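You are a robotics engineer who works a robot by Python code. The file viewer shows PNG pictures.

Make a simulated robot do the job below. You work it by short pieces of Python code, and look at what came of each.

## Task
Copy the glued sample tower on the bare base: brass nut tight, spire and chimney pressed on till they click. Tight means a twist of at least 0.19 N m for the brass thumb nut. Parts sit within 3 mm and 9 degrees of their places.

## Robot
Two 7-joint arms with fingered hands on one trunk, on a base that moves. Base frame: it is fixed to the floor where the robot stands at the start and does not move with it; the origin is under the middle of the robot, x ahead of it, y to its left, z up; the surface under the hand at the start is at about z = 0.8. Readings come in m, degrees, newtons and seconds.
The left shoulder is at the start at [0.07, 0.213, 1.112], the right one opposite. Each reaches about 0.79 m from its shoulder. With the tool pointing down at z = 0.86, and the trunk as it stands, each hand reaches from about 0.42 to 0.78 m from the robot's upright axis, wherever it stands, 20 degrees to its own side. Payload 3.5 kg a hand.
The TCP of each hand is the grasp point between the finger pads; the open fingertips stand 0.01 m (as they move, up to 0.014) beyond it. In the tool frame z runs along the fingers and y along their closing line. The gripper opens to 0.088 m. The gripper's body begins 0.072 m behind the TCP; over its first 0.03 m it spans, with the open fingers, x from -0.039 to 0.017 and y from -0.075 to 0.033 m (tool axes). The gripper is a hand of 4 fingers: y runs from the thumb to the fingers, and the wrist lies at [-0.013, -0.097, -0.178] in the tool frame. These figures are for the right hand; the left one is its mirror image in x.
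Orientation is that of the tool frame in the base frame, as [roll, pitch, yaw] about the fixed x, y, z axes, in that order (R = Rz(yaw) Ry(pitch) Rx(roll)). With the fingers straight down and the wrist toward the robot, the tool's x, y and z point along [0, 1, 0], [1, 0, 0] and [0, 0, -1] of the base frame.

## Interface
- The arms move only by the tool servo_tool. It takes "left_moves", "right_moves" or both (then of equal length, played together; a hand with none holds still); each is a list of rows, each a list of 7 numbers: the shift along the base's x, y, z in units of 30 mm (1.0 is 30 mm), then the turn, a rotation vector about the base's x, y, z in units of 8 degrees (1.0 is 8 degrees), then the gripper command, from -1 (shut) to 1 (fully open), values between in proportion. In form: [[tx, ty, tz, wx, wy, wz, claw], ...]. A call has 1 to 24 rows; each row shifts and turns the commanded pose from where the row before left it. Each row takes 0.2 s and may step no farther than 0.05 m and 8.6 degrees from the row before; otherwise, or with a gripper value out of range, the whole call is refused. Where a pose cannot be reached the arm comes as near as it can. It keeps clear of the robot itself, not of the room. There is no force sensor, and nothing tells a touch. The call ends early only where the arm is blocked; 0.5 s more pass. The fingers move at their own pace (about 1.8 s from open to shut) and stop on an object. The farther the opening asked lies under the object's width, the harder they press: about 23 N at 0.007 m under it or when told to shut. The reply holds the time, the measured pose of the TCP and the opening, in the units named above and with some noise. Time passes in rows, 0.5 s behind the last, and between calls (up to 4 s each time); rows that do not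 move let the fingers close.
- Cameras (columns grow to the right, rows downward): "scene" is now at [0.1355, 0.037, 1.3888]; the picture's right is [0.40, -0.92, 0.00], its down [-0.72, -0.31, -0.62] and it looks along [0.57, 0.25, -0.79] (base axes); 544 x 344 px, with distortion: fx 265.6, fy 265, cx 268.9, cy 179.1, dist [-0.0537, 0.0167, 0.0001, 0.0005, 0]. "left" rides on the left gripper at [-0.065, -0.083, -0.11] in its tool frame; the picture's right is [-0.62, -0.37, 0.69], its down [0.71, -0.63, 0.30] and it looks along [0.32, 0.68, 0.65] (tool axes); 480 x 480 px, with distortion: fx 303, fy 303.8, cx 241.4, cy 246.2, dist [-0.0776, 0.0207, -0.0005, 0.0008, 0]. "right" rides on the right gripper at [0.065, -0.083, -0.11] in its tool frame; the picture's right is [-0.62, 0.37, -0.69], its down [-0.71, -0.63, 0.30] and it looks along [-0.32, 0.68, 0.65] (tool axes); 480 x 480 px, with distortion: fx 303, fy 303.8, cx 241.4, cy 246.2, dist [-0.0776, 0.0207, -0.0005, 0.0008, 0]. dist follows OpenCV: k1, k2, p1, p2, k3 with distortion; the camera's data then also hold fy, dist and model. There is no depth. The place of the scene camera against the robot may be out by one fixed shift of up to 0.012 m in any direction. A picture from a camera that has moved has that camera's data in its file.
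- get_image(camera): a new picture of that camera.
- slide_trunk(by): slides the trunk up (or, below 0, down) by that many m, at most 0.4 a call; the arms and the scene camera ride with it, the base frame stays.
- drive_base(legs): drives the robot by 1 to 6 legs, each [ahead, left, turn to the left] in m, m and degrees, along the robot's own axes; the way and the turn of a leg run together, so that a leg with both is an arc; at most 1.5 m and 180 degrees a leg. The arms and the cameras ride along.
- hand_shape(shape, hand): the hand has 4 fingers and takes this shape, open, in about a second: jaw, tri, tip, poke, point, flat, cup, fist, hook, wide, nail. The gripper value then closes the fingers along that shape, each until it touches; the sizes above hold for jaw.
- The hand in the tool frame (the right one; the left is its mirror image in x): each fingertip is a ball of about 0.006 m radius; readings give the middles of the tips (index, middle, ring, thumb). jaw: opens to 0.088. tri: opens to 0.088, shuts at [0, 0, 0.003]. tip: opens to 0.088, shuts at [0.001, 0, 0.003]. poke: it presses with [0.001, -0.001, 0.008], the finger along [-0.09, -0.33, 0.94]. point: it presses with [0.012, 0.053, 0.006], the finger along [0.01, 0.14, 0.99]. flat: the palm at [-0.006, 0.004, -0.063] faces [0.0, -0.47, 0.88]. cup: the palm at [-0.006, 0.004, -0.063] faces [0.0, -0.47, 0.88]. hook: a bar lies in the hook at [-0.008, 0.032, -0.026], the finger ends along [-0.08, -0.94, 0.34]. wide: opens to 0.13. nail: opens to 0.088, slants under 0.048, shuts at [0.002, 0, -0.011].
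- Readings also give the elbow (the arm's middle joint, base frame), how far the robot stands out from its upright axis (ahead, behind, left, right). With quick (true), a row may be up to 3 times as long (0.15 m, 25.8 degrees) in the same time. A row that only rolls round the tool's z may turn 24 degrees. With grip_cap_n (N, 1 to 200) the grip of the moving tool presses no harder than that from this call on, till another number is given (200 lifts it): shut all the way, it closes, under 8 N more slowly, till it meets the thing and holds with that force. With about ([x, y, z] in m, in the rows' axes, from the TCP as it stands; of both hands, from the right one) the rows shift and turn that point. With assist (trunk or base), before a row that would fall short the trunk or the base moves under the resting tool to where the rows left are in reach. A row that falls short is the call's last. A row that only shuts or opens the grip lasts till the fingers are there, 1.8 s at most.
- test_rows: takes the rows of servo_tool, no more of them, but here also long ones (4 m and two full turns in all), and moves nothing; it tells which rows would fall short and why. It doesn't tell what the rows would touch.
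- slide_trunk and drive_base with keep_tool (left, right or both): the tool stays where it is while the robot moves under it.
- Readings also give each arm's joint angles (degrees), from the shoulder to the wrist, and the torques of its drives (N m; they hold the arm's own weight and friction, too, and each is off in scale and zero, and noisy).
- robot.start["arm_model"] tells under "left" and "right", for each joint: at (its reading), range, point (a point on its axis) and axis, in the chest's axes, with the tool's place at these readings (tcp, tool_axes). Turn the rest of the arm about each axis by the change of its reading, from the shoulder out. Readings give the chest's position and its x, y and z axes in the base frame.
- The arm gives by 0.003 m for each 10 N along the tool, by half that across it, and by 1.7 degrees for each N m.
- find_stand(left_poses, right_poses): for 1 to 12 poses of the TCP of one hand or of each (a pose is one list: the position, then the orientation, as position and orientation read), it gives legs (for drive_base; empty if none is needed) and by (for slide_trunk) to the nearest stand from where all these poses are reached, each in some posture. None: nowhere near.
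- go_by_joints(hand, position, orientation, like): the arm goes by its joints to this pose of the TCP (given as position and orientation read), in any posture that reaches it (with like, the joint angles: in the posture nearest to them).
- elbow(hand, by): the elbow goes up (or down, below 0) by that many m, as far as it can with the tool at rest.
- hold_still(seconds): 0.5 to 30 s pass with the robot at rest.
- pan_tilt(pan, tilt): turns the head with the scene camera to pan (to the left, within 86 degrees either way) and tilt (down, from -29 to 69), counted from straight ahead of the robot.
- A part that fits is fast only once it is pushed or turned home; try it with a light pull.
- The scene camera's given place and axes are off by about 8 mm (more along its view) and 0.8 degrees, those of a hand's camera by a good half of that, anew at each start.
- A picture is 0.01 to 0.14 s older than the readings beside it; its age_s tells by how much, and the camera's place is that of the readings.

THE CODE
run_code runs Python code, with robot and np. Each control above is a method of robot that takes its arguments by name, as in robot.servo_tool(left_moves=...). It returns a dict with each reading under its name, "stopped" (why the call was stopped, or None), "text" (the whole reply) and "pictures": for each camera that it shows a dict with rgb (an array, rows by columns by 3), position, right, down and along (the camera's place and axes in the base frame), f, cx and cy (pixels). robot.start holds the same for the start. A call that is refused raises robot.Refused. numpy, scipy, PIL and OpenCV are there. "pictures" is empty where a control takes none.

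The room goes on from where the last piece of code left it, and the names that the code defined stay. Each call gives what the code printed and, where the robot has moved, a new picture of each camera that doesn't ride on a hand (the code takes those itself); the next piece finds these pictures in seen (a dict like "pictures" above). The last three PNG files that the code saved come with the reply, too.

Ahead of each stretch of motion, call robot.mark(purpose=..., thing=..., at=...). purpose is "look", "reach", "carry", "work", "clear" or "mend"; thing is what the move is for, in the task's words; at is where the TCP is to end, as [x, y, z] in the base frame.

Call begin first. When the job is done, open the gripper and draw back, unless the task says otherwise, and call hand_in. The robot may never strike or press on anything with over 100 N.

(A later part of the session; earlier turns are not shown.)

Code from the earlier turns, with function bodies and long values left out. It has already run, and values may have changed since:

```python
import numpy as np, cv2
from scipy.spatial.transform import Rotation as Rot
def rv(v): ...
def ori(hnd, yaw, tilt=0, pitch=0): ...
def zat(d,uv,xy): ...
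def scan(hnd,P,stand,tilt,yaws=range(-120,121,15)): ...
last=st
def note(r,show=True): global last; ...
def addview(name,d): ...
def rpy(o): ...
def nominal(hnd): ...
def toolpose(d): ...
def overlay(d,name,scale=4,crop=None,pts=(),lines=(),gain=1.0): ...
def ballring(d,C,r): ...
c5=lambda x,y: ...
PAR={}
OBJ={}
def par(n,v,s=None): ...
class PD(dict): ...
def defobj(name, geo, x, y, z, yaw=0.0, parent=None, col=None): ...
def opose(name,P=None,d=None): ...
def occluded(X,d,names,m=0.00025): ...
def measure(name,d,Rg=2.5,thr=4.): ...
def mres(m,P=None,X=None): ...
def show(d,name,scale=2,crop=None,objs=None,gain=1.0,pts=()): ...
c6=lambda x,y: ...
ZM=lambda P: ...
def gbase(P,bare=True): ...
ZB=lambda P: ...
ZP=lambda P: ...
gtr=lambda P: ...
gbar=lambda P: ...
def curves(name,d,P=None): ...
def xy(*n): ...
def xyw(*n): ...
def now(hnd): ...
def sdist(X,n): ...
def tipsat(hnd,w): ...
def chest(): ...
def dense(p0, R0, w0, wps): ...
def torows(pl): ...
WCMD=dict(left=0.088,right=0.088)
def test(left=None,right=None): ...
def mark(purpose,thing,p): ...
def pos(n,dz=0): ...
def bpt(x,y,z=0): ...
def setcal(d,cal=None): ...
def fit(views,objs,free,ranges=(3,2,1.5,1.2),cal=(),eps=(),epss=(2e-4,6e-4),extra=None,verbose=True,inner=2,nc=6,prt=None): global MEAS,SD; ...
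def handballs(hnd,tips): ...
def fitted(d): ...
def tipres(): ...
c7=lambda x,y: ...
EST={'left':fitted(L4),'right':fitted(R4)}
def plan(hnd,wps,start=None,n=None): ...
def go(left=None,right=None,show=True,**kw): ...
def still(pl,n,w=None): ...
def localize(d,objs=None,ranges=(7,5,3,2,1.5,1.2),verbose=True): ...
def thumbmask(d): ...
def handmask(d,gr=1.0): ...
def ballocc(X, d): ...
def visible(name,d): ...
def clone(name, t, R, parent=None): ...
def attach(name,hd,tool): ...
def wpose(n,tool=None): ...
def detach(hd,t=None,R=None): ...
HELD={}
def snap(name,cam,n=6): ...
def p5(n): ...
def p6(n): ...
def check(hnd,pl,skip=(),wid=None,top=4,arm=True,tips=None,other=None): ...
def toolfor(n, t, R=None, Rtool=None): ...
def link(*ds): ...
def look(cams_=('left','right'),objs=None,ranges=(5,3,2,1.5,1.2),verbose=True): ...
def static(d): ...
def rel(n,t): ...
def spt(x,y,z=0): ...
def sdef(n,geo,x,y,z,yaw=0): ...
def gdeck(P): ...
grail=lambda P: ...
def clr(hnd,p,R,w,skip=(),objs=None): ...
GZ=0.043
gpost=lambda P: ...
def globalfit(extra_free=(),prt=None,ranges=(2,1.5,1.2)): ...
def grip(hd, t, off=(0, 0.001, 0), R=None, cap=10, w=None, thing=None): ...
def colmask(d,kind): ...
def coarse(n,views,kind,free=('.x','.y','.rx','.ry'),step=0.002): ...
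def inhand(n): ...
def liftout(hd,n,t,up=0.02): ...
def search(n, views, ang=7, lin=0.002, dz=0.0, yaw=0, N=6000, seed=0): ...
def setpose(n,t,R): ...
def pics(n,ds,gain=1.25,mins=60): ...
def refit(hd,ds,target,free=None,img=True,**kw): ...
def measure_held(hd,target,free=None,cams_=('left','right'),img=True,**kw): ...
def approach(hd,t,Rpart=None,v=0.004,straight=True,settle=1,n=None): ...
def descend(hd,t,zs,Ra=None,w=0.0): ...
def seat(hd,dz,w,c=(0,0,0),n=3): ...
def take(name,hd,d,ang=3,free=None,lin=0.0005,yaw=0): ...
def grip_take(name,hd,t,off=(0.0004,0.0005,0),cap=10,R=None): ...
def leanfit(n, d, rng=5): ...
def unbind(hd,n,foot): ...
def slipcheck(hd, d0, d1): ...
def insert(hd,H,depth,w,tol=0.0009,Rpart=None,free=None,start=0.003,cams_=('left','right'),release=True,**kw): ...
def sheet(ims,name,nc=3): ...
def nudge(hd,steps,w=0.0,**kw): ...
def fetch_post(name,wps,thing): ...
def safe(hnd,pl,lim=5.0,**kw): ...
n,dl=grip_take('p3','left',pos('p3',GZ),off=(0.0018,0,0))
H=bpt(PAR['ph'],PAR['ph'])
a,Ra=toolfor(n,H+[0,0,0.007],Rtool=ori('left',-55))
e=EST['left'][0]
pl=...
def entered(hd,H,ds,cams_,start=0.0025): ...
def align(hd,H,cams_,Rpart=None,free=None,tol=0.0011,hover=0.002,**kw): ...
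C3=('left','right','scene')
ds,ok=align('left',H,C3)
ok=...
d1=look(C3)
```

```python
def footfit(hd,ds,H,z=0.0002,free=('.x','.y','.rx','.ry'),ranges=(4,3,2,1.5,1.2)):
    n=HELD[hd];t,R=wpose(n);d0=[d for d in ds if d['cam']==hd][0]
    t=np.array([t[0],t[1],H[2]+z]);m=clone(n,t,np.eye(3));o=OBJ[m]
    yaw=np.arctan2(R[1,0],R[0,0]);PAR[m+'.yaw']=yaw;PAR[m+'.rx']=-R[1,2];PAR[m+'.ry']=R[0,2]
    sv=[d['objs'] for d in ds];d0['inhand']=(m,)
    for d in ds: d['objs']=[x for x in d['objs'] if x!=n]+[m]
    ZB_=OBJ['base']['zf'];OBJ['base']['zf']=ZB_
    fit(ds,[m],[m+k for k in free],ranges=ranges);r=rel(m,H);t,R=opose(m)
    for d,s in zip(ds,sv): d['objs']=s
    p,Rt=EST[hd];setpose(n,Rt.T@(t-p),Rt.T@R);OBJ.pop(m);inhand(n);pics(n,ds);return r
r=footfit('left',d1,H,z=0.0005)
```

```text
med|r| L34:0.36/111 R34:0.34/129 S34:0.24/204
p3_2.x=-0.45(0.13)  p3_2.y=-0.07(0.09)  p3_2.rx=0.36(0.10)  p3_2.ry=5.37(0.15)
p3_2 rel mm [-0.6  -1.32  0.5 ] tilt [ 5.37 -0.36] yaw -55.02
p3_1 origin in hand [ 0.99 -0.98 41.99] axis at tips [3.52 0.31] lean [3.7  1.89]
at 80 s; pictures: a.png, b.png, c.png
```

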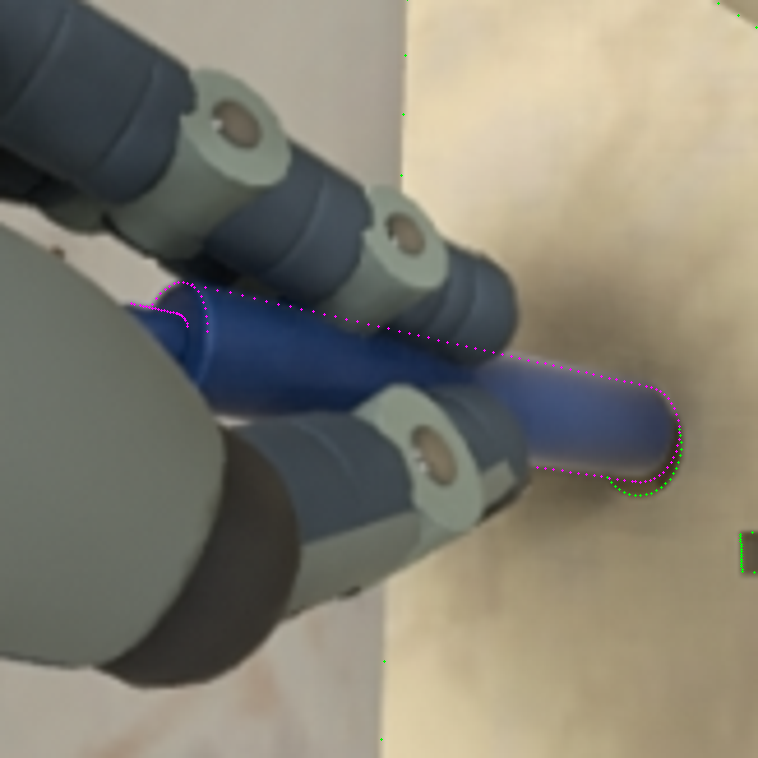

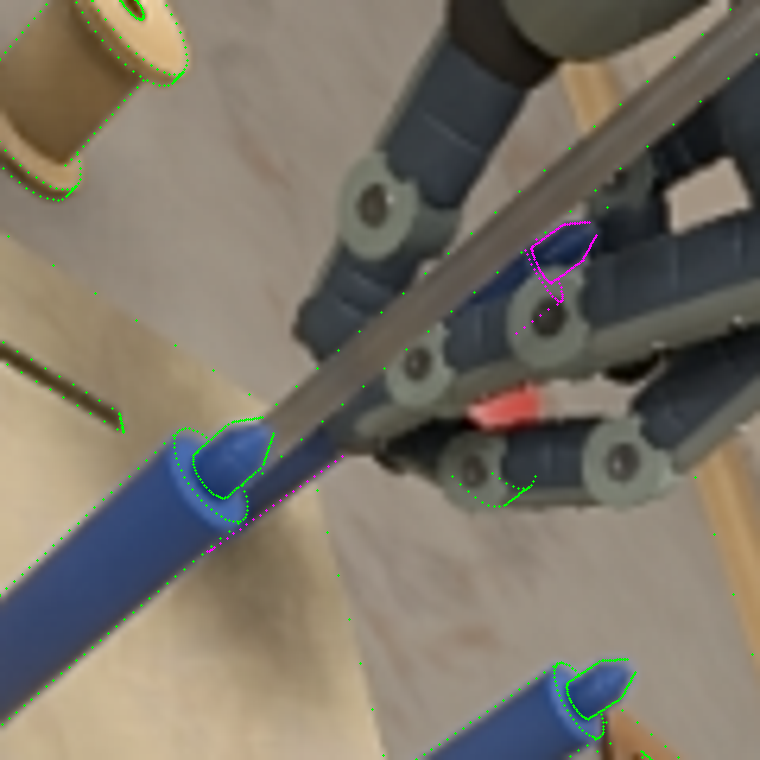

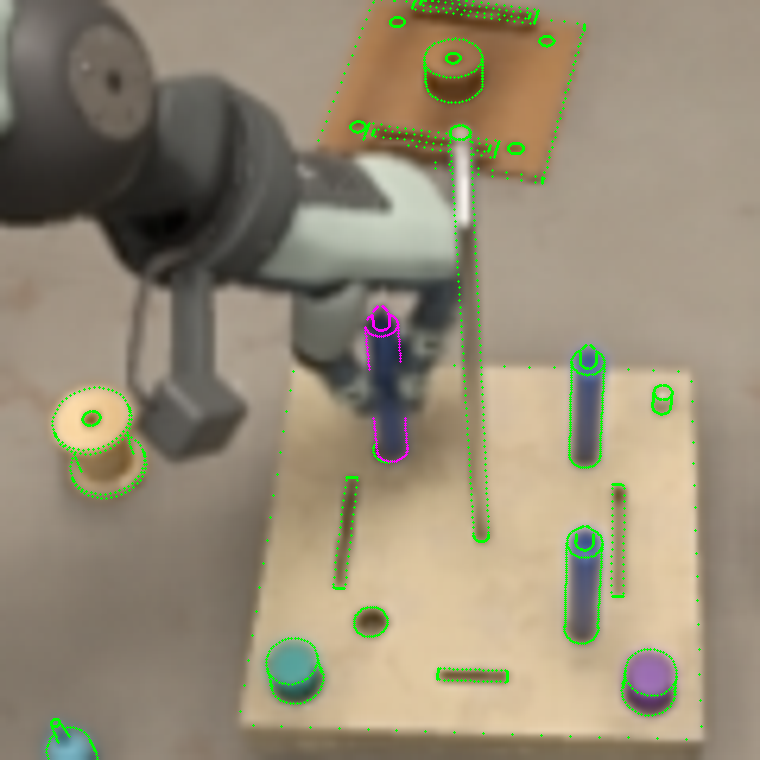

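```python
mark('mend','third blue post',EST['left'][0]+[0.001,0.001,-0.003])
nudge('left',[(0.1,0.2,1.6),(0.3,0.6,0),(0.3,0.6,0),(0,0,0),(0,0,-1.0),(-0.2,0,-1.3)])
d2=look(C3);s=slipcheck('left',d1[0],d2[0]);rel(n,H);pics(n,d2[:1]);print(last['left_joint torques'],last['left_fingertips'])
```

```text
t 81.1 left at [0.538  0.0727 0.8774] err mm [ 1.33 -0.39  0.04] deg [ 0.11 -0.01 -0.07] w 0.0063 q [133.4, 2.8, 7.7, 105.5, -20.6, -5.4, -46.8]
L35 med 0.23 n 853 eps [ 0.4  0.6 -0.6  0.1  1.3 -2.3] sd [0.06 0.04 0.03 0.23 0.3  0.2 ]
    left fit-plan mm [ 0.57  0.38 -0.14] deg [ 0.04  0.11 -0.  ]
R35 med 0.16 n 2089 eps [ 1.2 -0.4 -0.1 -0.9 -0.2 -1.3] sd [0.07 0.07 0.05 0.21 0.22 0.14]
    right fit-plan mm [ 0.2  -0.04 -0.09] deg [ 0.    0.01 -0.01]
S35 med 0.22 n 3795 eps [ 0.  -0.2 -0.  -0.4 -0.  -0.3] sd [0.25 0.38 0.17 0.55 0.36 0.21]
slip px median 1.58 75% 2.97 n 69
p3_1 rel mm [ 0.38  0.48 -0.34] tilt [ 5.48 -0.4 ] yaw -55.03
[18.36, 0.9, 1.03, -2.54, -0.41, 0.15, -0.04] [[-0.0078, 0.0042, 0.0031], [0.0084, 0.0083, 0.0033], [0.0201, -0.0023, -0.055], [-0.0015, -0.0095, 0.0008]]
at 81 s; pictures: scene, a.png
```

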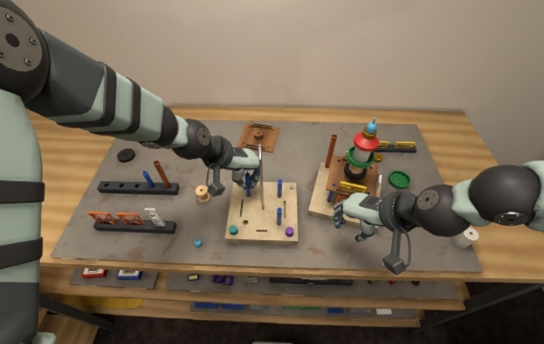

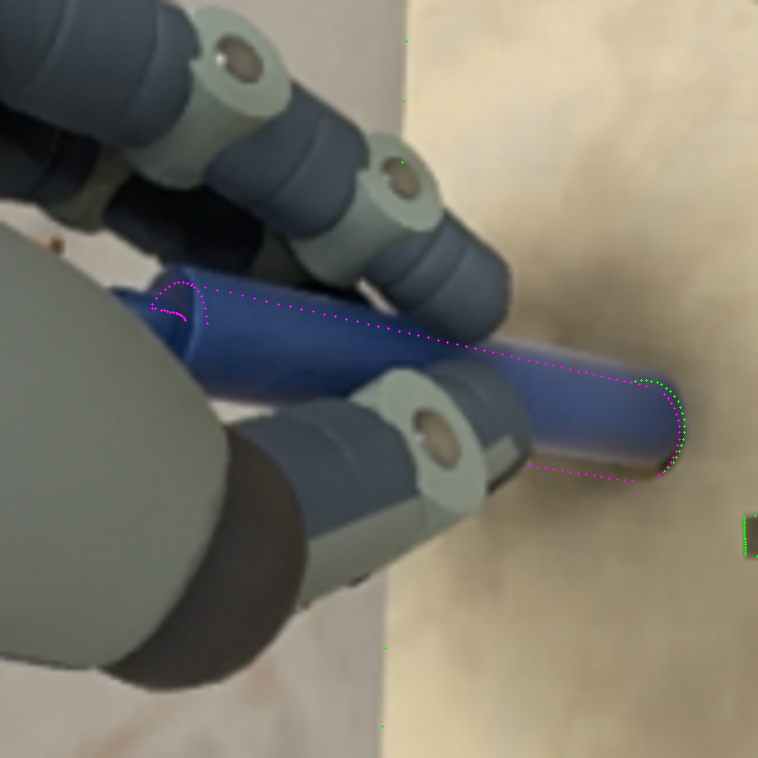

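```python
nudge('left',[(0,0,2.0),(0,0,2.0),(0,0,0),(0,0,0)],grip_cap_n=200)
ds=measure_held('left',H,cams_=C3,ang=4,lin=0.002,dz=0.001);print(last['left_grip_width'])
```

```text
t 81.9 left at [0.5377 0.0724 0.8804] err mm [ 0.46 -1.11 -0.79] deg [-0.09 -0.02 -0.04] w 0.0024 q [134.1, 2.9, 7.7, 105.7, -20.6, -5.9, -46.6]
L36 med 0.22 n 817 eps [-0.4  1.2 -1.2 -1.7  0.6  0. ] sd [0.06 0.04 0.03 0.23 0.3  0.21]
    left fit-plan mm [ 0.22  0.72 -0.2 ] deg [-0.01  0.01  0.02]
R36 med 0.17 n 2100 eps [ 1.2 -0.4 -0.1 -0.9 -0.1 -1.3] sd [0.07 0.07 0.05 0.21 0.22 0.14]
    right fit-plan mm [-0.01  0.01 -0.08] deg [-0.    0.01  0.  ]
S36 med 0.22 n 3767 eps [-0.  -0.2 -0.1 -0.3 -0.1 -0.3] sd [0.25 0.38 0.17 0.55 0.36 0.21]
med|r| L36:0.24/91 R36:0.44/59 S36:0.38/134
p3_1.x=-0.19(0.15)  p3_1.y=0.10(0.15)  p3_1.z=-0.52(0.23)  p3_1.rx=0.54(0.28)  p3_1.ry=1.26(0.23)
p3_1 origin in hand [-1.56 -0.7  42.36] axis at tips [1.38 2.64] lean [4.25 4.84]
p3_1 rel mm [-1.35 -0.49  3.11] tilt [ 7.63 -2.49] yaw -55.27
[[-0.0068, -0.0009, 0.0022], [0.0079, 0.0089, 0.004], [0.0201, -0.0023, -0.055], [-0.0021, -0.0039, 0.0005]]
0.0024
at 82 s; pictures: scene, a.png, b.png, c.png
```

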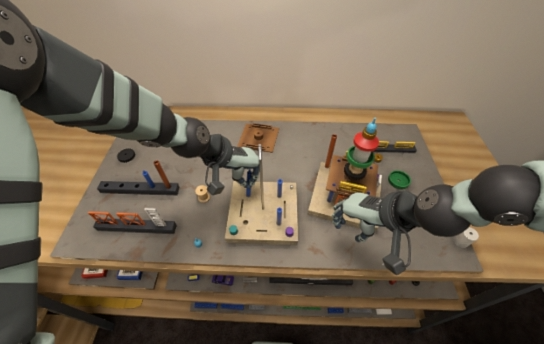

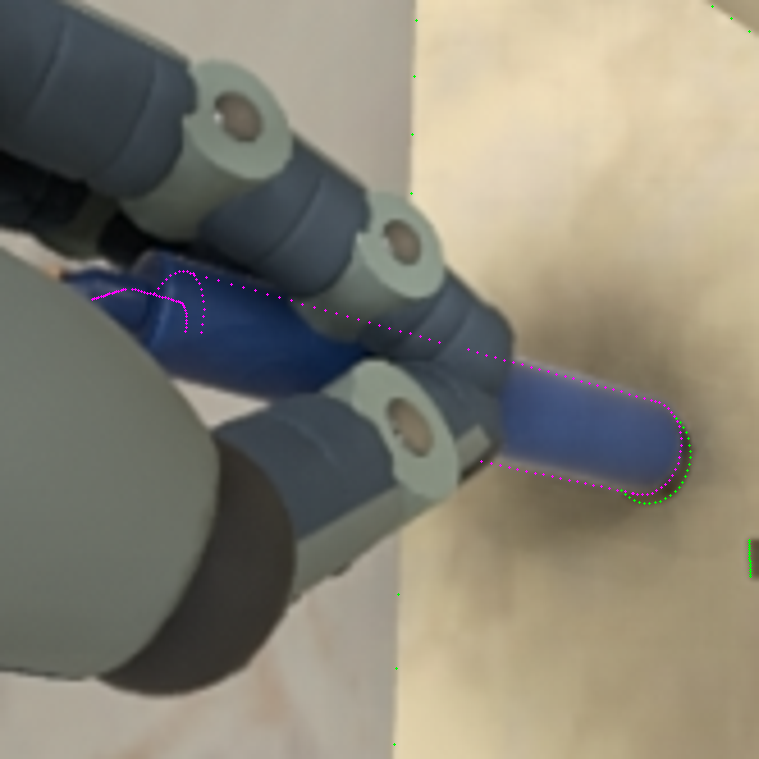

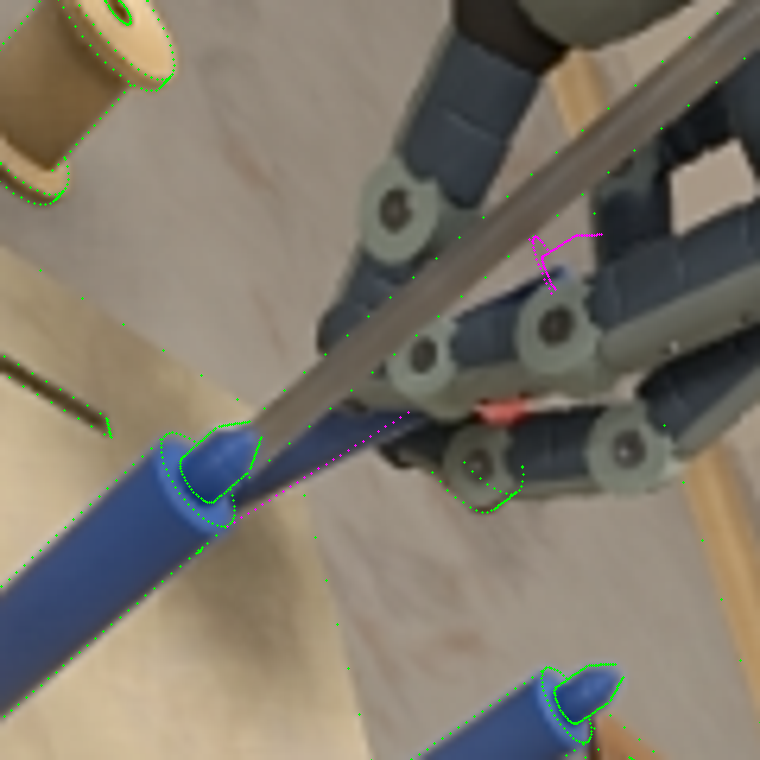

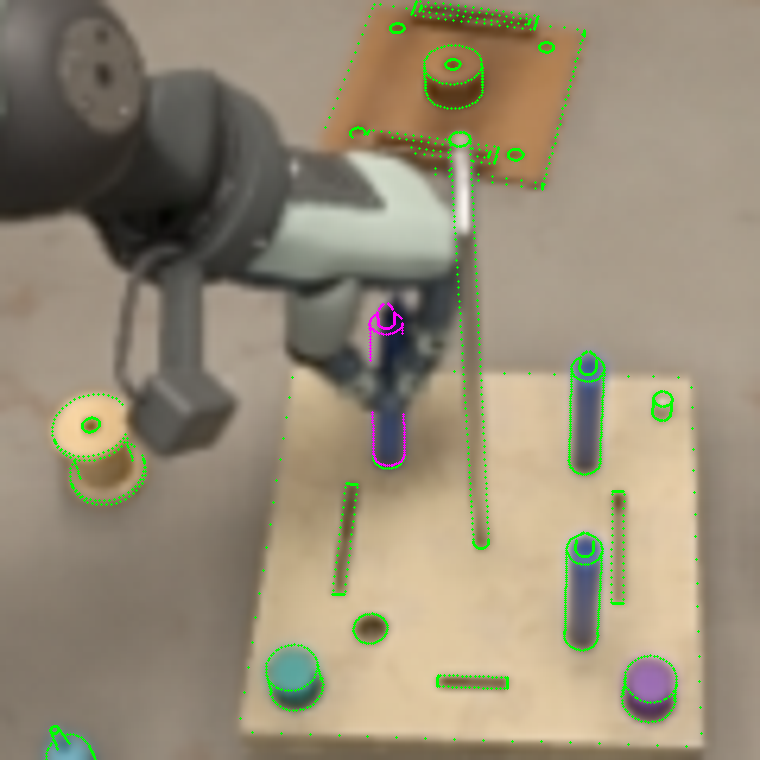

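```python
ds[0]['hpolys']=[[(195,240),(265,265),(262,305),(235,300),(200,285)]];ds[0].pop('maskh',None)
save_=(opose(n))
for seed in range(2):
    search(n,ds,ang=8,lin=0.004,dz=0.001,N=20000,seed=seed);fit(ds,[n],p5(n),ranges=(2,1.5,1.2));inhand(n);rel(n,H)
sheet([show(ds[0],None,6,(160,240,310,350),objs=[n],gain=1.5),show(ds[1],None,6,(200,10,350,120),objs=[n],gain=1.5),overlay(ds[0],None,6,(160,240,310,350),gain=1.7),overlay(ds[2],None,15,(215,160,275,204),gain=1.7)],'a.png',2)
```

```text
med|r| L36:0.32/121 R36:0.20/47 S36:0.23/145
p3_1.x=-0.03(0.10)  p3_1.y=0.06(0.10)  p3_1.z=0.08(0.09)  p3_1.rx=-0.01(0.13)  p3_1.ry=0.27(0.13)
p3_1 origin in hand [-2.62 -2.94 41.71] axis at tips [2.06 4.62] lean [ 6.76 10.9 ]
p3_1 rel mm [-3.48  0.72  3.83] tilt [13.13 -5.99] yaw -55.95
med|r| L36:0.31/119 R36:0.24/47 S36:0.24/147
p3_1.x=0.28(0.10)  p3_1.y=0.26(0.10)  p3_1.z=-0.04(0.09)  p3_1.rx=0.25(0.13)  p3_1.ry=-0.24(0.13)
p3_1 origin in hand [-2.62 -2.94 41.71] axis at tips [2.07 4.61] lean [ 6.76 10.9 ]
p3_1 rel mm [-3.48  0.72  3.83] tilt [13.14 -5.98] yaw -55.95
at 82 s; pictures: a.png
```

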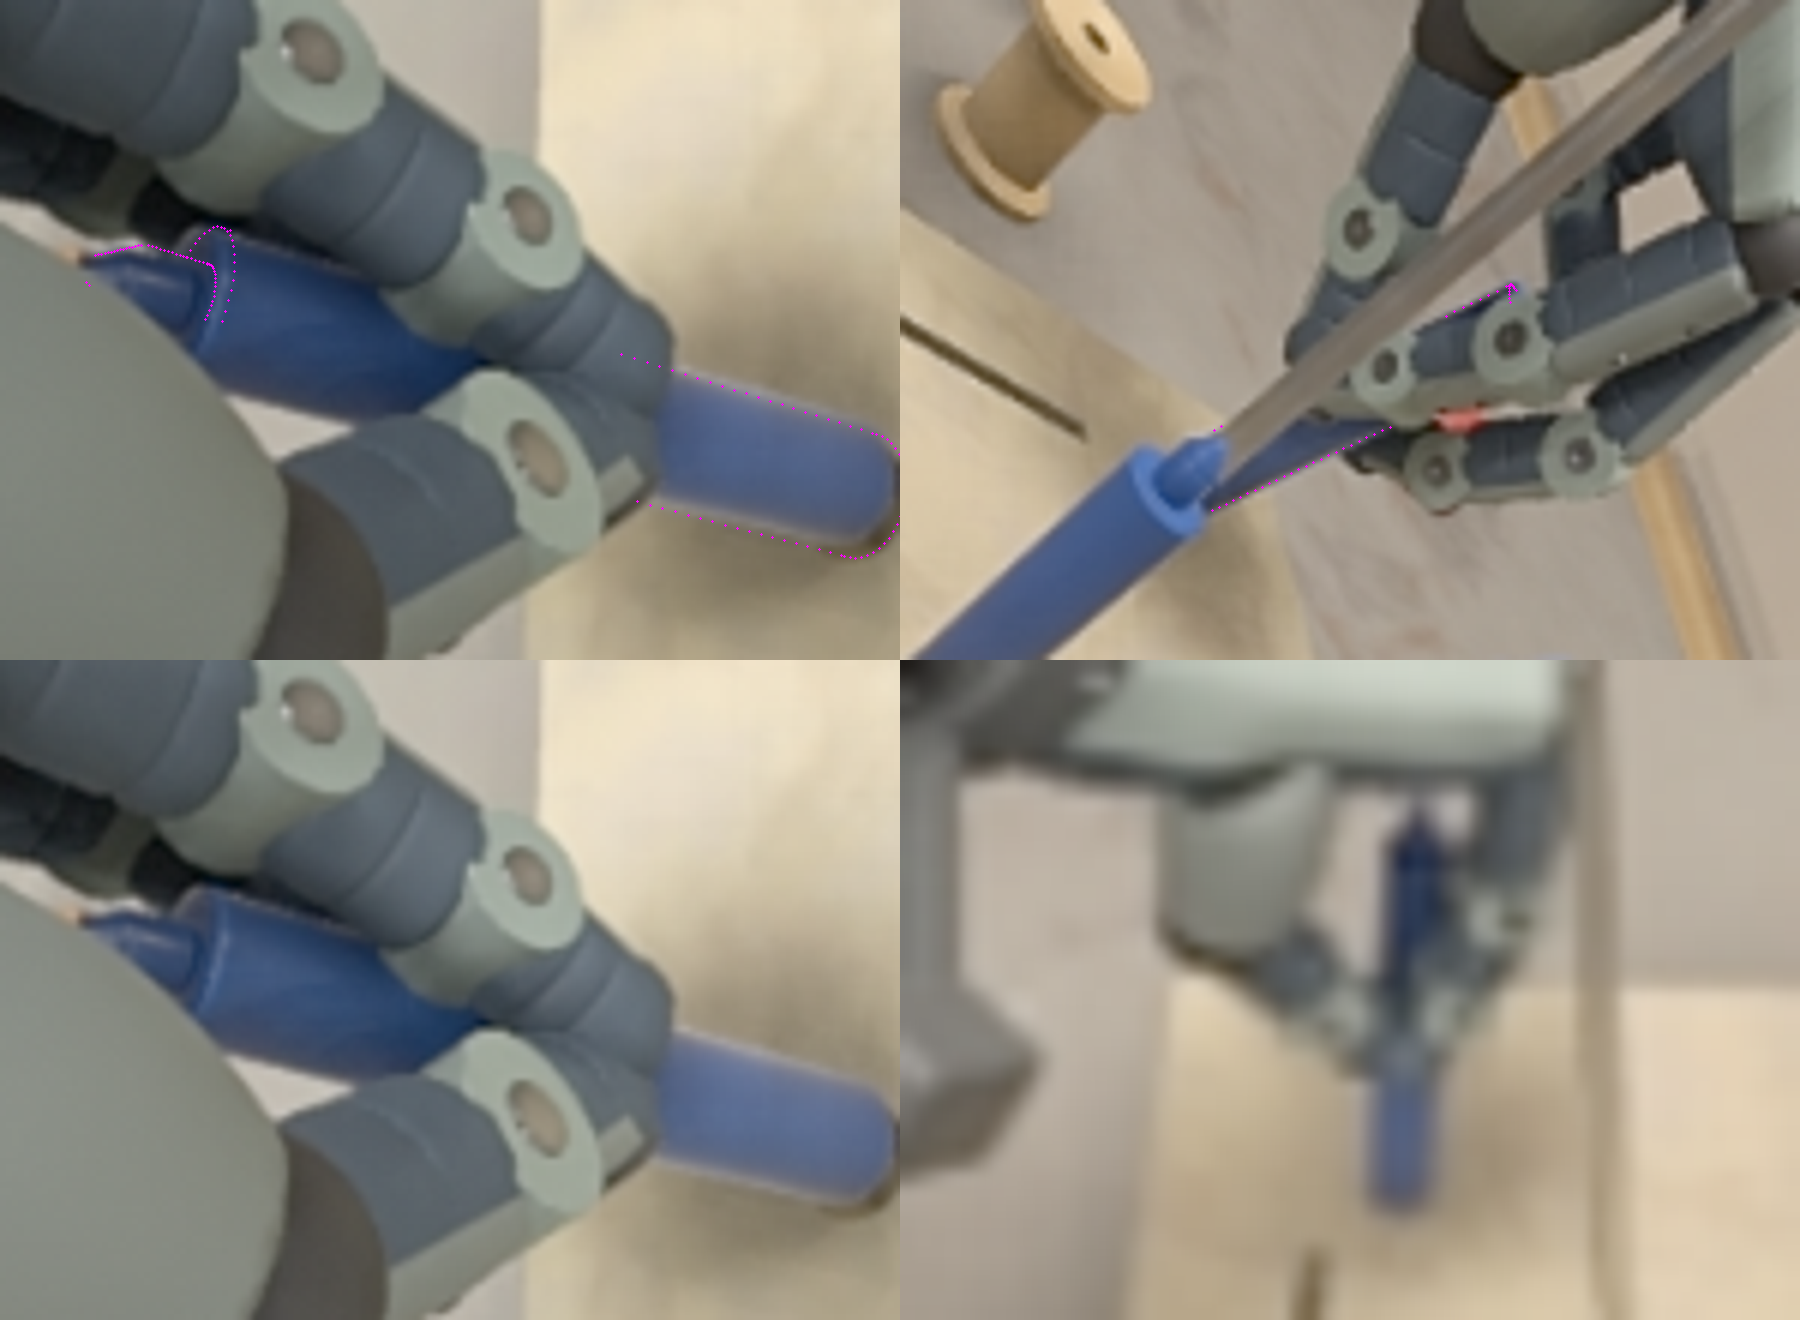

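```python
def chroma(ds,kind='blue'):
    for d in ds:
        I=cv2.GaussianBlur(d['rgb'],(0,0),0.45);s=I.sum(2)+30
        c={'blue':(I[...,2]-I[...,0])/s,'orange':(I[...,0]-I[...,1])/s,'yellow':(I[...,0]-I[...,2])/s}[kind]
        d['img']=np.dstack([c*400]*3).astype(np.float32)
def plain(ds):
    for d in ds: d.pop('img',None)
par('prb',PAR['pr']);PAR['pr']=0.0053
chroma(ds);fit(ds,[n],p5(n),ranges=(3,2.5,2,1.5));inhand(n);rel(n,H);plain(ds)
sheet([show(ds[0],None,6,(160,240,330,350),objs=[n],gain=1.5),show(ds[1],None,6,(180,10,350,120),objs=[n],gain=1.5)],'a.png',2)
PAR['pr']=PAR['prb']
```

```text
med|r| L36:0.32/129 R36:0.52/46 S36:0.73/153
p3_1.x=0.93(0.10)  p3_1.y=-0.02(0.09)  p3_1.z=0.80(0.10)  p3_1.rx=0.45(0.12)  p3_1.ry=-1.83(0.14)
p3_1 origin in hand [-2.81 -2.15 40.98] axis at tips [1.65 4.17] lean [6.59 9.34]
p3_1 rel mm [-3.16 -0.05  4.54] tilt [12.1  -4.81] yaw -55.74
at 82 s; pictures: none, as the robot has not moved
```

View /workdir/runs/start0/a.png

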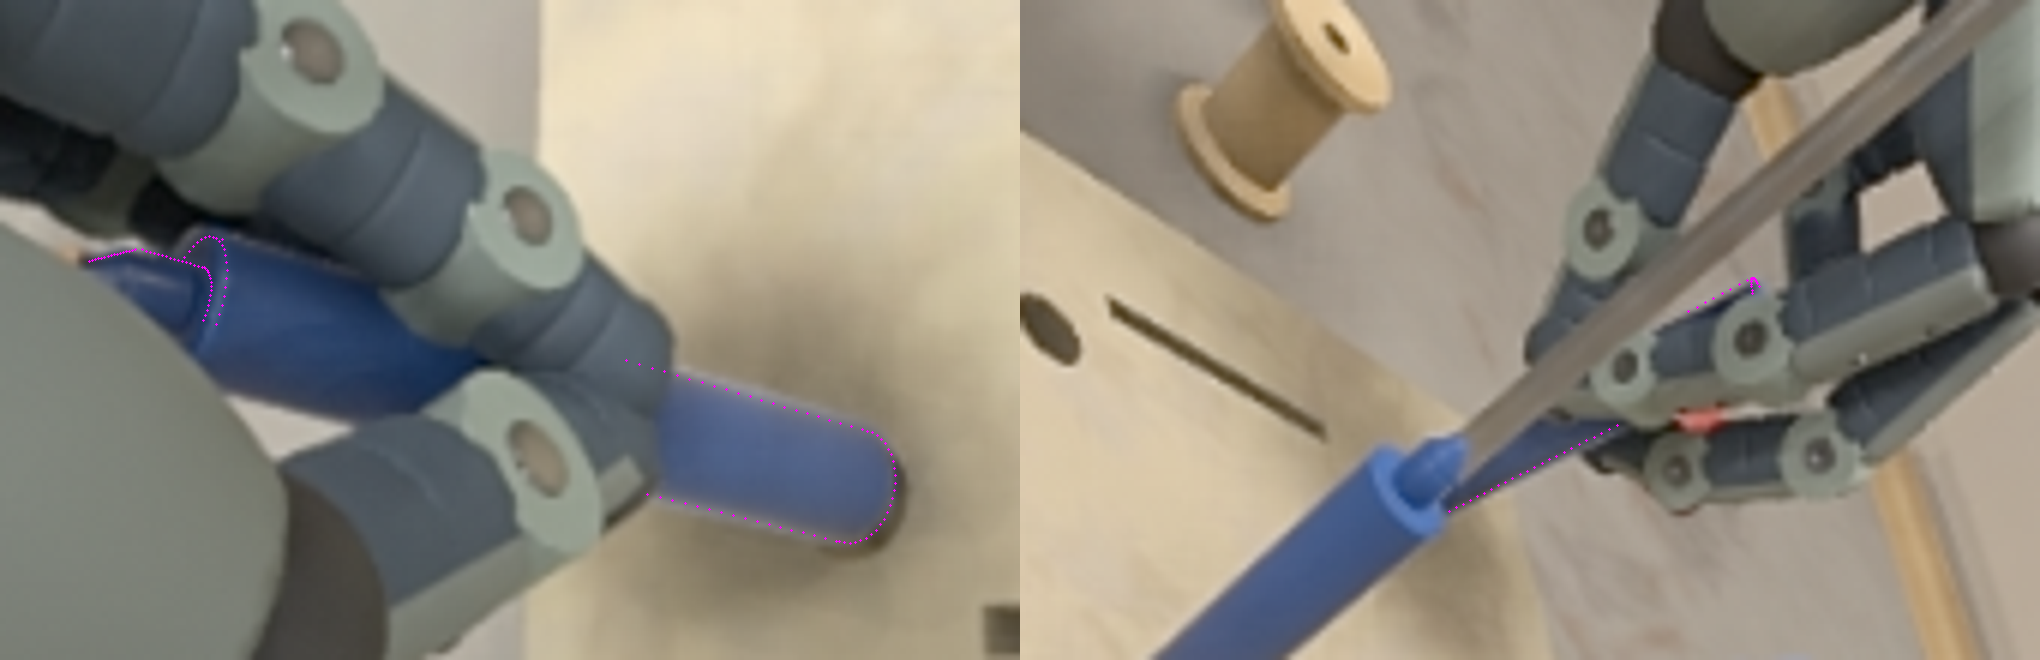

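```python
nudge('left',[(1.6,0.3,-2.2),(0.9,0.1,-1.9),(0.5,-0.2,-1.0),(0.2,-0.1,-1.0)])
ds=look(C3);ds[0]['hpolys']=[[(195,240),(265,265),(262,305),(235,300),(200,285)]];rel(n,H)
print(last['left_joint torques'],last['left_fingertips'])
sheet([show(ds[0],None,6,(160,240,330,350),objs=[n,'base'],gain=1.5),show(ds[1],None,6,(180,10,350,120),objs=[n],gain=1.5)],'b.png',2)
```

```text
t 83.1 left at [0.5399 0.0723 0.8747] err mm [-0.77 -1.97 -0.24] deg [ 0.01  0.02 -0.12] w 0.0023 q [132.6, 2.8, 7.7, 104.5, -20.7, -5.8, -46.7]
L37 med 0.24 n 813 eps [-0.3  1.1  0.2 -0.4  0.4 -2.3] sd [0.06 0.04 0.03 0.23 0.29 0.21]
    left fit-plan mm [-0.29 -0.98 -0.55] deg [-0.05  0.1  -0.03]
R37 med 0.16 n 2084 eps [ 1.1 -0.4 -0.1 -0.9 -0.1 -1.4] sd [0.07 0.07 0.05 0.21 0.22 0.14]
    right fit-plan mm [-0.1  -0.15  0.05] deg [ 0.01 -0.01 -0.  ]
S37 med 0.23 n 3776 eps [-0.  -0.2 -0.1 -0.4 -0.  -0.3] sd [0.25 0.38 0.17 0.55 0.36 0.21]
p3_1 rel mm [-0.32 -0.97 -2.11] tilt [12.2  -4.76] yaw -55.78
[19.88, 0.44, 0.64, -2.98, -0.16, 0.37, -0.06] [[-0.0056, -0.002, 0.0011], [0.009, 0.0085, 0.0038], [0.0201, -0.0023, -0.055], [-0.0007, -0.0062, -0.0001]]
at 83 s; pictures: scene
```

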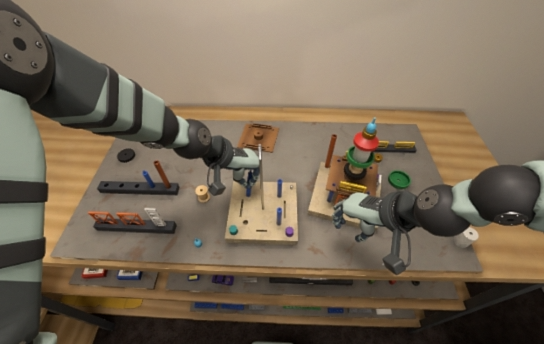

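View /workdir/runs/start0/b.png

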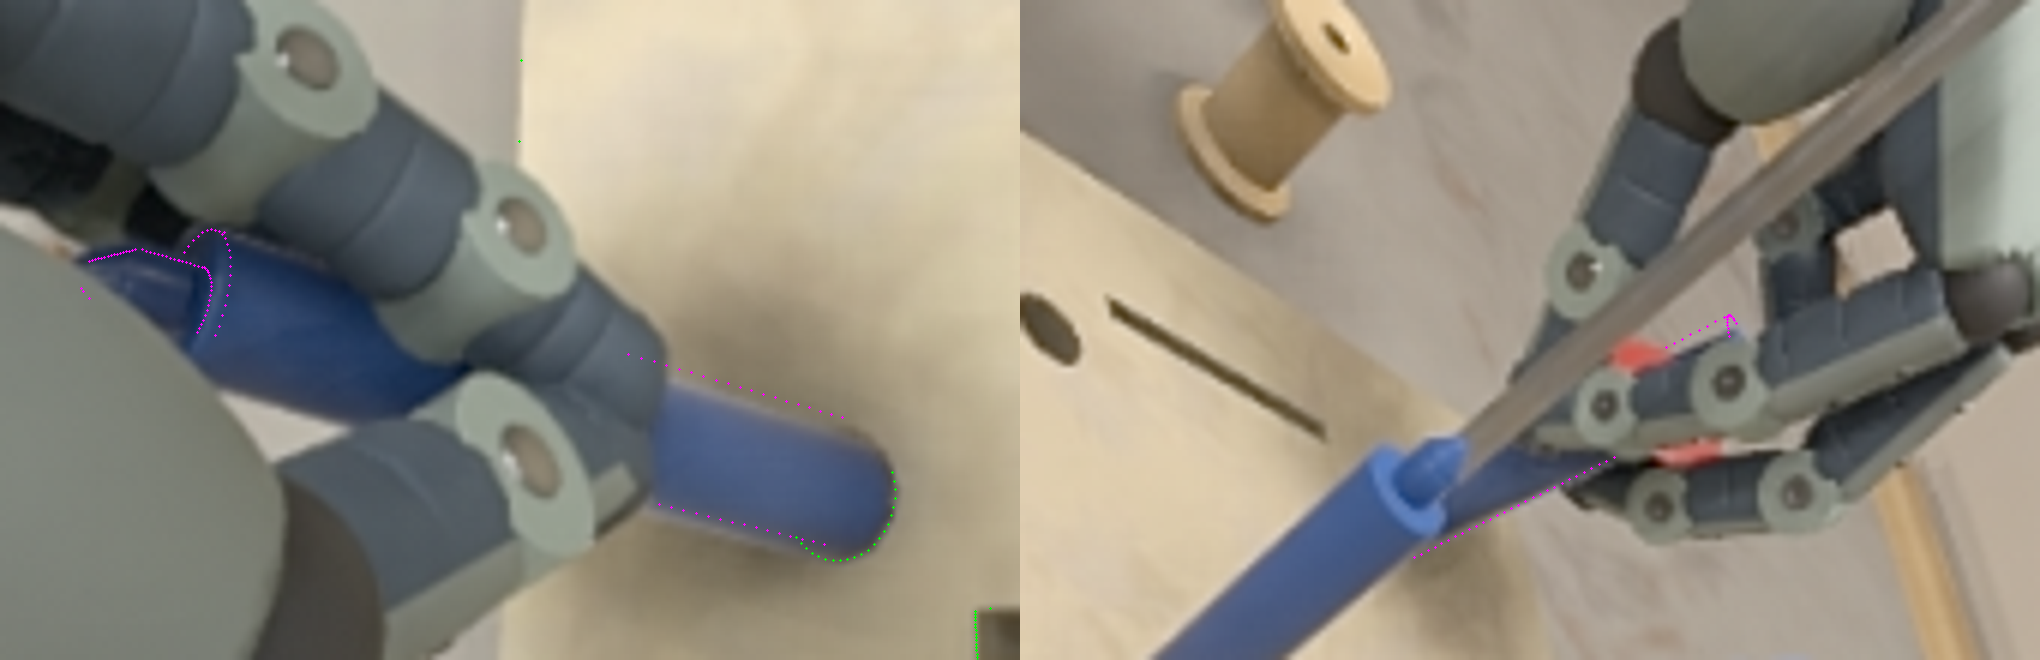

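```python
r=footfit('left',ds,H,z=-0.0013)
t,R=wpose(n);a,Ra=toolfor(n,H+[0,0,-0.0035],Rtool=EST['left'][1]);p0,R0=EST['left'];w_=Rot.from_matrix(Ra@R0.T).as_rotvec();o=opose(n)[0]
pl=[(p0,R0,0.0)]
for u,z in[(0.15,-1.7),(0.35,-2.0),(0.55,-2.3),(0.75,-2.7),(0.92,-3.3),(1,-4.3),(1,-5.5)]:
    Ru=rv(w_*u)@R0;f=np.r_[H[:2]+(t[:2]-H[:2])*(1-u),H[2]+z*1e-3];pl.append((f-Ru@o,Ru,0.0))
check('left',pl,skip=('base',))
go(pl)
ds=look(C3);ds[0]['hpolys']=[[(195,240),(265,265),(262,305),(235,300),(200,285)]];rel(n,H)
print(last['left_joint torques'],last['left_fingertips'])
sheet([show(ds[0],None,5,(160,240,330,350),objs=[n,'base'],gain=1.5),show(ds[1],None,5,(180,10,350,120),objs=[n],gain=1.5)],'b.png',2);pics(n,[ds[2]])
```

```text
med|r| L37:0.29/102 R37:0.29/41 S37:0.26/113
p3_3.x=-0.37(0.12)  p3_3.y=1.09(0.09)  p3_3.rx=6.70(0.13)  p3_3.ry=13.96(0.18)
p3_3 rel mm [-0.69  0.12 -1.3 ] tilt [13.79 -6.62] yaw -56.71
p3_1 origin in hand [-2.49 -3.27 40.2 ] axis at tips [2.07 4.61] lean [ 6.83 11.79]
left rows 7 margin 27 err 0.0000 [('mat', 18.3, 6, 'part'), ('rod', 22.1, 6, 11), ('p1_2', 43.9, 0, 15), ('teal_2', 70.1, 6, 4)]
t 85.0 left at [0.5316 0.0769 0.8718] err mm [ 0.45 -0.98  1.73] deg [ 0.08 -0.19  0.11] w 0.0024 q [131.0, 10.0, 6.3, 116.0, -28.1, 15.1, -63.9]
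L38 med 0.22 n 943 eps [ 1.1  1.4 -0.2 -2.1  1.7  1.5] sd [0.07 0.04 0.03 0.26 0.36 0.19]
    left fit-plan mm [0.04 0.43 0.2 ] deg [ 0.24 -0.12  0.14]
R38 med 0.17 n 2111 eps [ 1.2 -0.5  0.  -1.  -0.2 -1.2] sd [0.07 0.07 0.05 0.21 0.21 0.14]
    right fit-plan mm [ 0.07  0.18 -0.12] deg [-0.01  0.02 -0.01]
S38 med 0.24 n 3148 eps [ 0.1 -0.1 -0.2 -0.2 -0.4 -0.4] sd [0.26 0.37 0.18 0.53 0.38 0.23]
p3_1 rel mm [ 0.14  0.61 -5.3 ] tilt [-0.12 -0.24] yaw -55.65
[19.29, 0.25, 1.01, -2.57, -0.49, 0.51, -0.05] [[-0.0054, -0.002, 0.0002], [0.009, 0.0085, 0.0038], [0.0201, -0.0023, -0.055], [0.0006, -0.0052, 0.0008]]
at 85 s; pictures: scene, c.png, b.png, a.png
```

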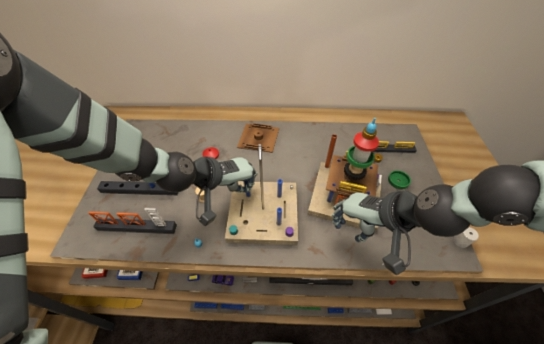

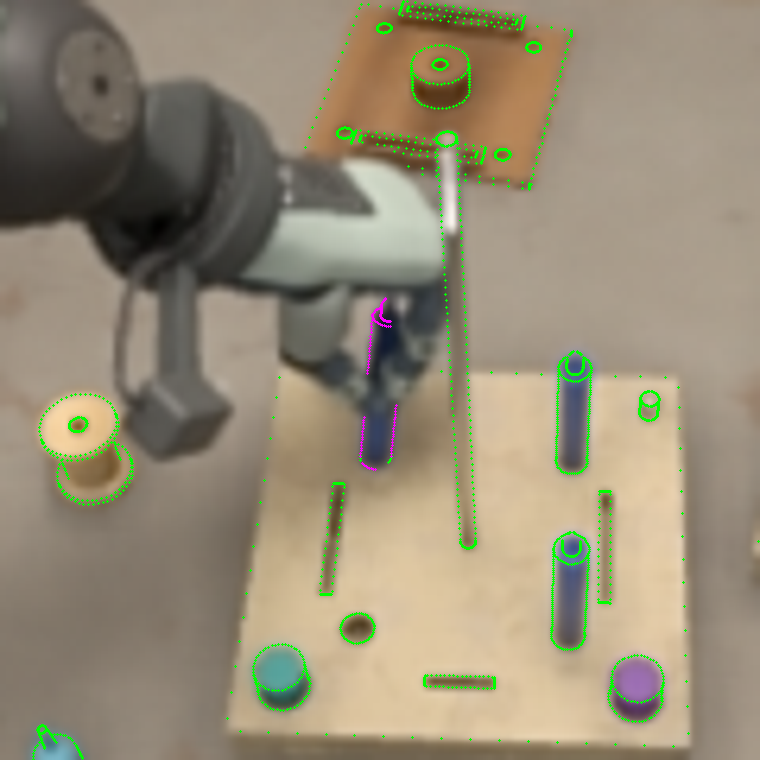

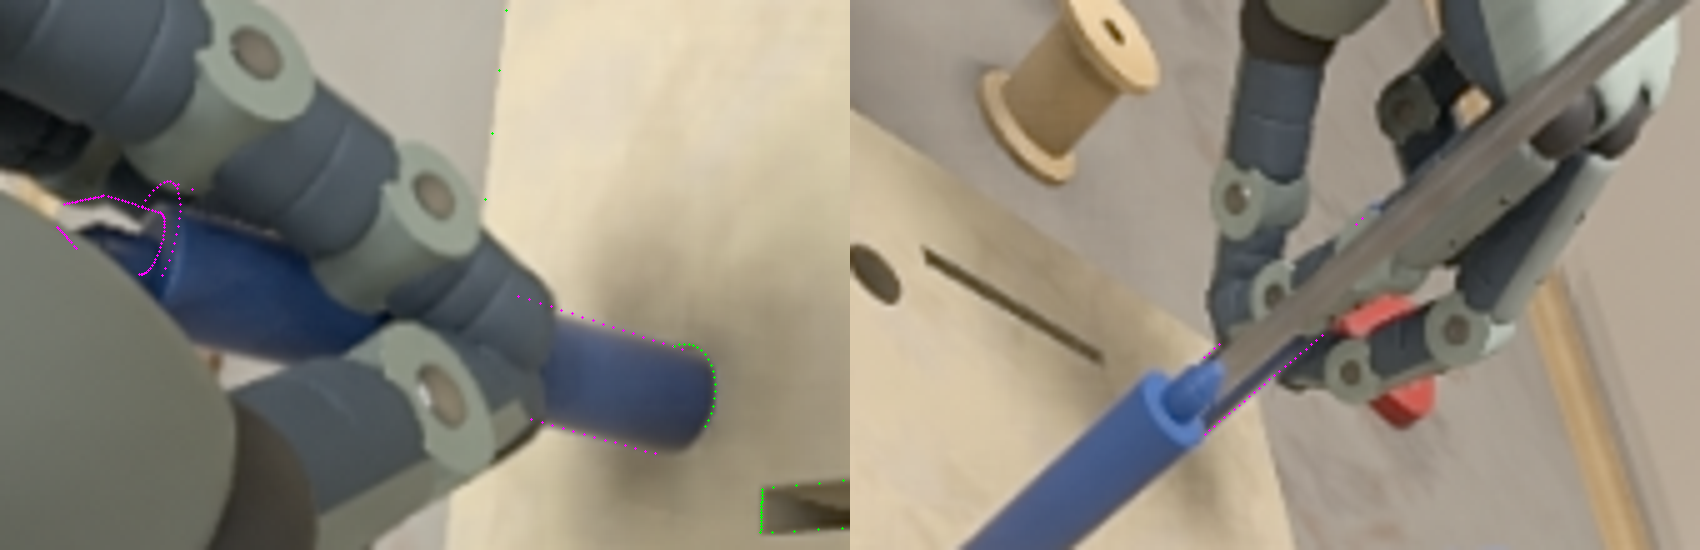

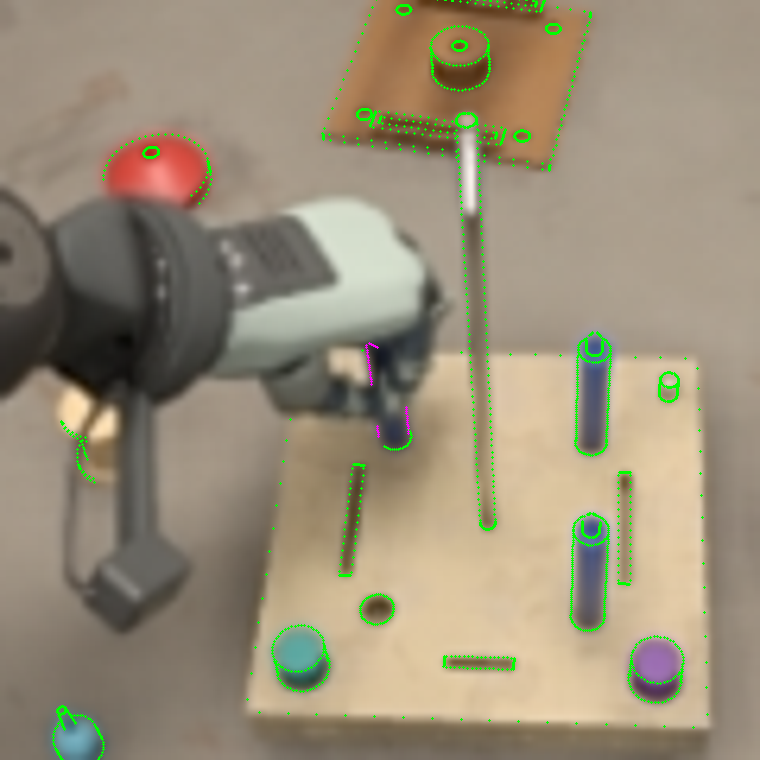

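```python
mark('carry','third blue post',EST['left'][0]+[0,0,-0.006])
p,R=EST['left'];pl=[(p,R,0.0)]+[(p+[0.0003*u,-0.0009*u,-0.0062*u],R,0.0) for u in(0.35,0.7,1,1)]
go(still(pl,1,0.028),grip_cap_n=6)
n3=detach('left',H+[0,0,-0.011],np.eye(3));print(last['left_fingertips'])
ds=look(C3);e=EST['left'][0]
pl=plan('left',[dict(p=e+[0,0,0.03],v=0.018,r=0.002),dict(p=e+[0.003,0.005,0.075],v=0.03,r=0.025),dict(p=[0.57,0.22,0.985],R=ori('left',-25),r=0.05,w=0.04),dict(p=pos('p4',0.15),R=ori('left',0),w=0.06)])
safe('left',pl,4,top=5)
sheet([show(ds[0],None,4,(140,220,330,370),objs=[n3,'base'],gain=1.5),show(ds[1],None,4,(160,0,350,150),objs=[n3],gain=1.5)],'b.png',2)
```

```text
t 87.5 left at [0.5319 0.0753 0.8643] err mm [ 0.38 -2.19  0.25] deg [-0.1  -0.23 -0.03] w 0.0271 q [129.9, 9.7, 6.5, 115.7, -28.2, 16.1, -64.3]
[[-0.0058, 0.0203, 0.0028], [0.0065, 0.0209, 0.0032], [0.021, -0.0064, -0.0477], [0.0012, -0.0216, 0.0031]]
L39 med 0.24 n 1053 eps [-0.2  1.3 -1.1 -2.1  3.4  0.2] sd [0.06 0.04 0.03 0.26 0.34 0.19]
    left fit-plan mm [-0.24 -0.28 -0.01] deg [ 0.03 -0.05 -0.  ]
R39 med 0.16 n 2183 eps [ 1.2 -0.4 -0.1 -0.9 -0.1 -1.3] sd [0.07 0.07 0.05 0.21 0.21 0.14]
    right fit-plan mm [0.07 0.11 0.15] deg [-0.01 -0.01  0.01]
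S39 med 0.24 n 3216 eps [ 0.  -0.2 -0.2 -0.2 -0.2 -0.4] sd [0.26 0.37 0.18 0.53 0.38 0.23]
left rows 12 margin 16 err 0.0000 [('p3_4', 5.6, 0, 32), ('base', 18.6, 0, 10), ('rod', 21.3, 0, 11), ('p1_2', 38.3, 0, 15), ('mat', 42.4, 0, 10)]
at 87 s; pictures: scene, b.png
```

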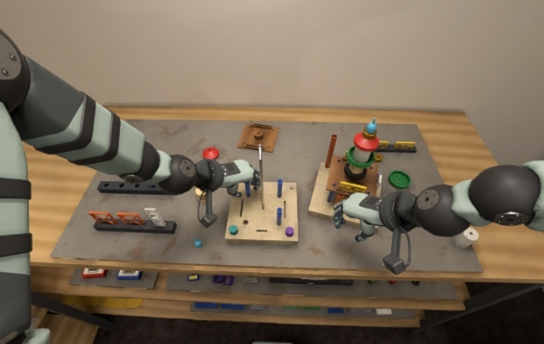

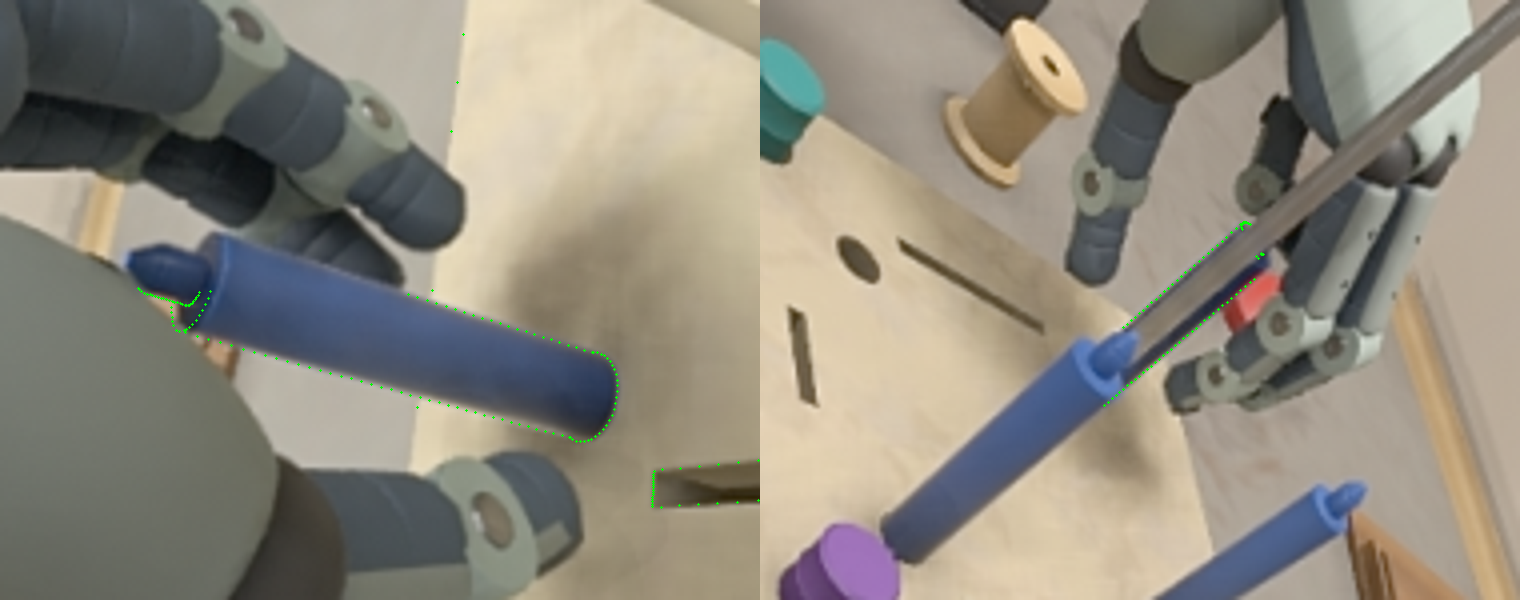

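```python
mark('reach','fourth blue post',pos('p4',GZ))
go(pl)
note(robot.hand_shape(shape='tip',hand='left'),False);WCMD['left']=0.088;print(last['left_fingertips'],last['left_grip_width'])
dl,dr=look()
fit([dr],[n3],[n3+'.z',n3+'.rx',n3+'.ry'],ranges=(2,1.5,1.2))
g=pos('p4',GZ+0.005)-ori('left',0)@[-0.001,0,0]
pl=plan('left',[dict(p=g+[0,0,0.045],w=0.03,v=0.02,r=0.002,R=ori('left',0)),dict(p=g,w=0.026,v=0.012)]);check('left',pl,top=5)
show(dl,'a.png',2,gain=1.3)
```

```text
t 90.8 left at [0.5558 0.3236 0.9641] err mm [-0.38 -1.52 -1.35] deg [-0.23 -0.28  0.17] w 0.0619 q [153.9, 17.3, -12.8, 112.0, -4.1, -3.3, -20.6]
[[-0.001, 0.0472, 0.0035], [0.0077, -0.0017, -0.0356], [0.021, -0.0064, -0.0477], [0.0004, -0.0502, 0.0015]] 0.0789
L40 med 0.18 n 1216 eps [0.3 1.7 0.4 2.  0.9 1.5] sd [0.09 0.07 0.07 0.25 0.31 0.17]
    left fit-plan mm [-0.42 -1.17 -2.65] deg [-0.23 -0.22  0.11]
R40 med 0.15 n 2315 eps [ 0.4  0.6  0.3  0.1 -0.1 -0.4] sd [0.07 0.07 0.05 0.2  0.2  0.14]
    right fit-plan mm [-0.03  0.5   0.05] deg [-0.03  0.   -0.01]
med|r| R40:0.14/116
p3_4.z=-1.25(0.90)  p3_4.rx=-0.51(1.66)  p3_4.ry=0.37(1.59)
left rows 10 margin 18 err 0.0000 [('p4', 3.0, 9, 31), ('chim', 21.9, 9, 44), ('rack1', 23.9, 9, 21), ('mat', 42.2, 9, 21), ('lad', 64.7, 9, 67)]
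at 92 s; pictures: scene, a.png
```

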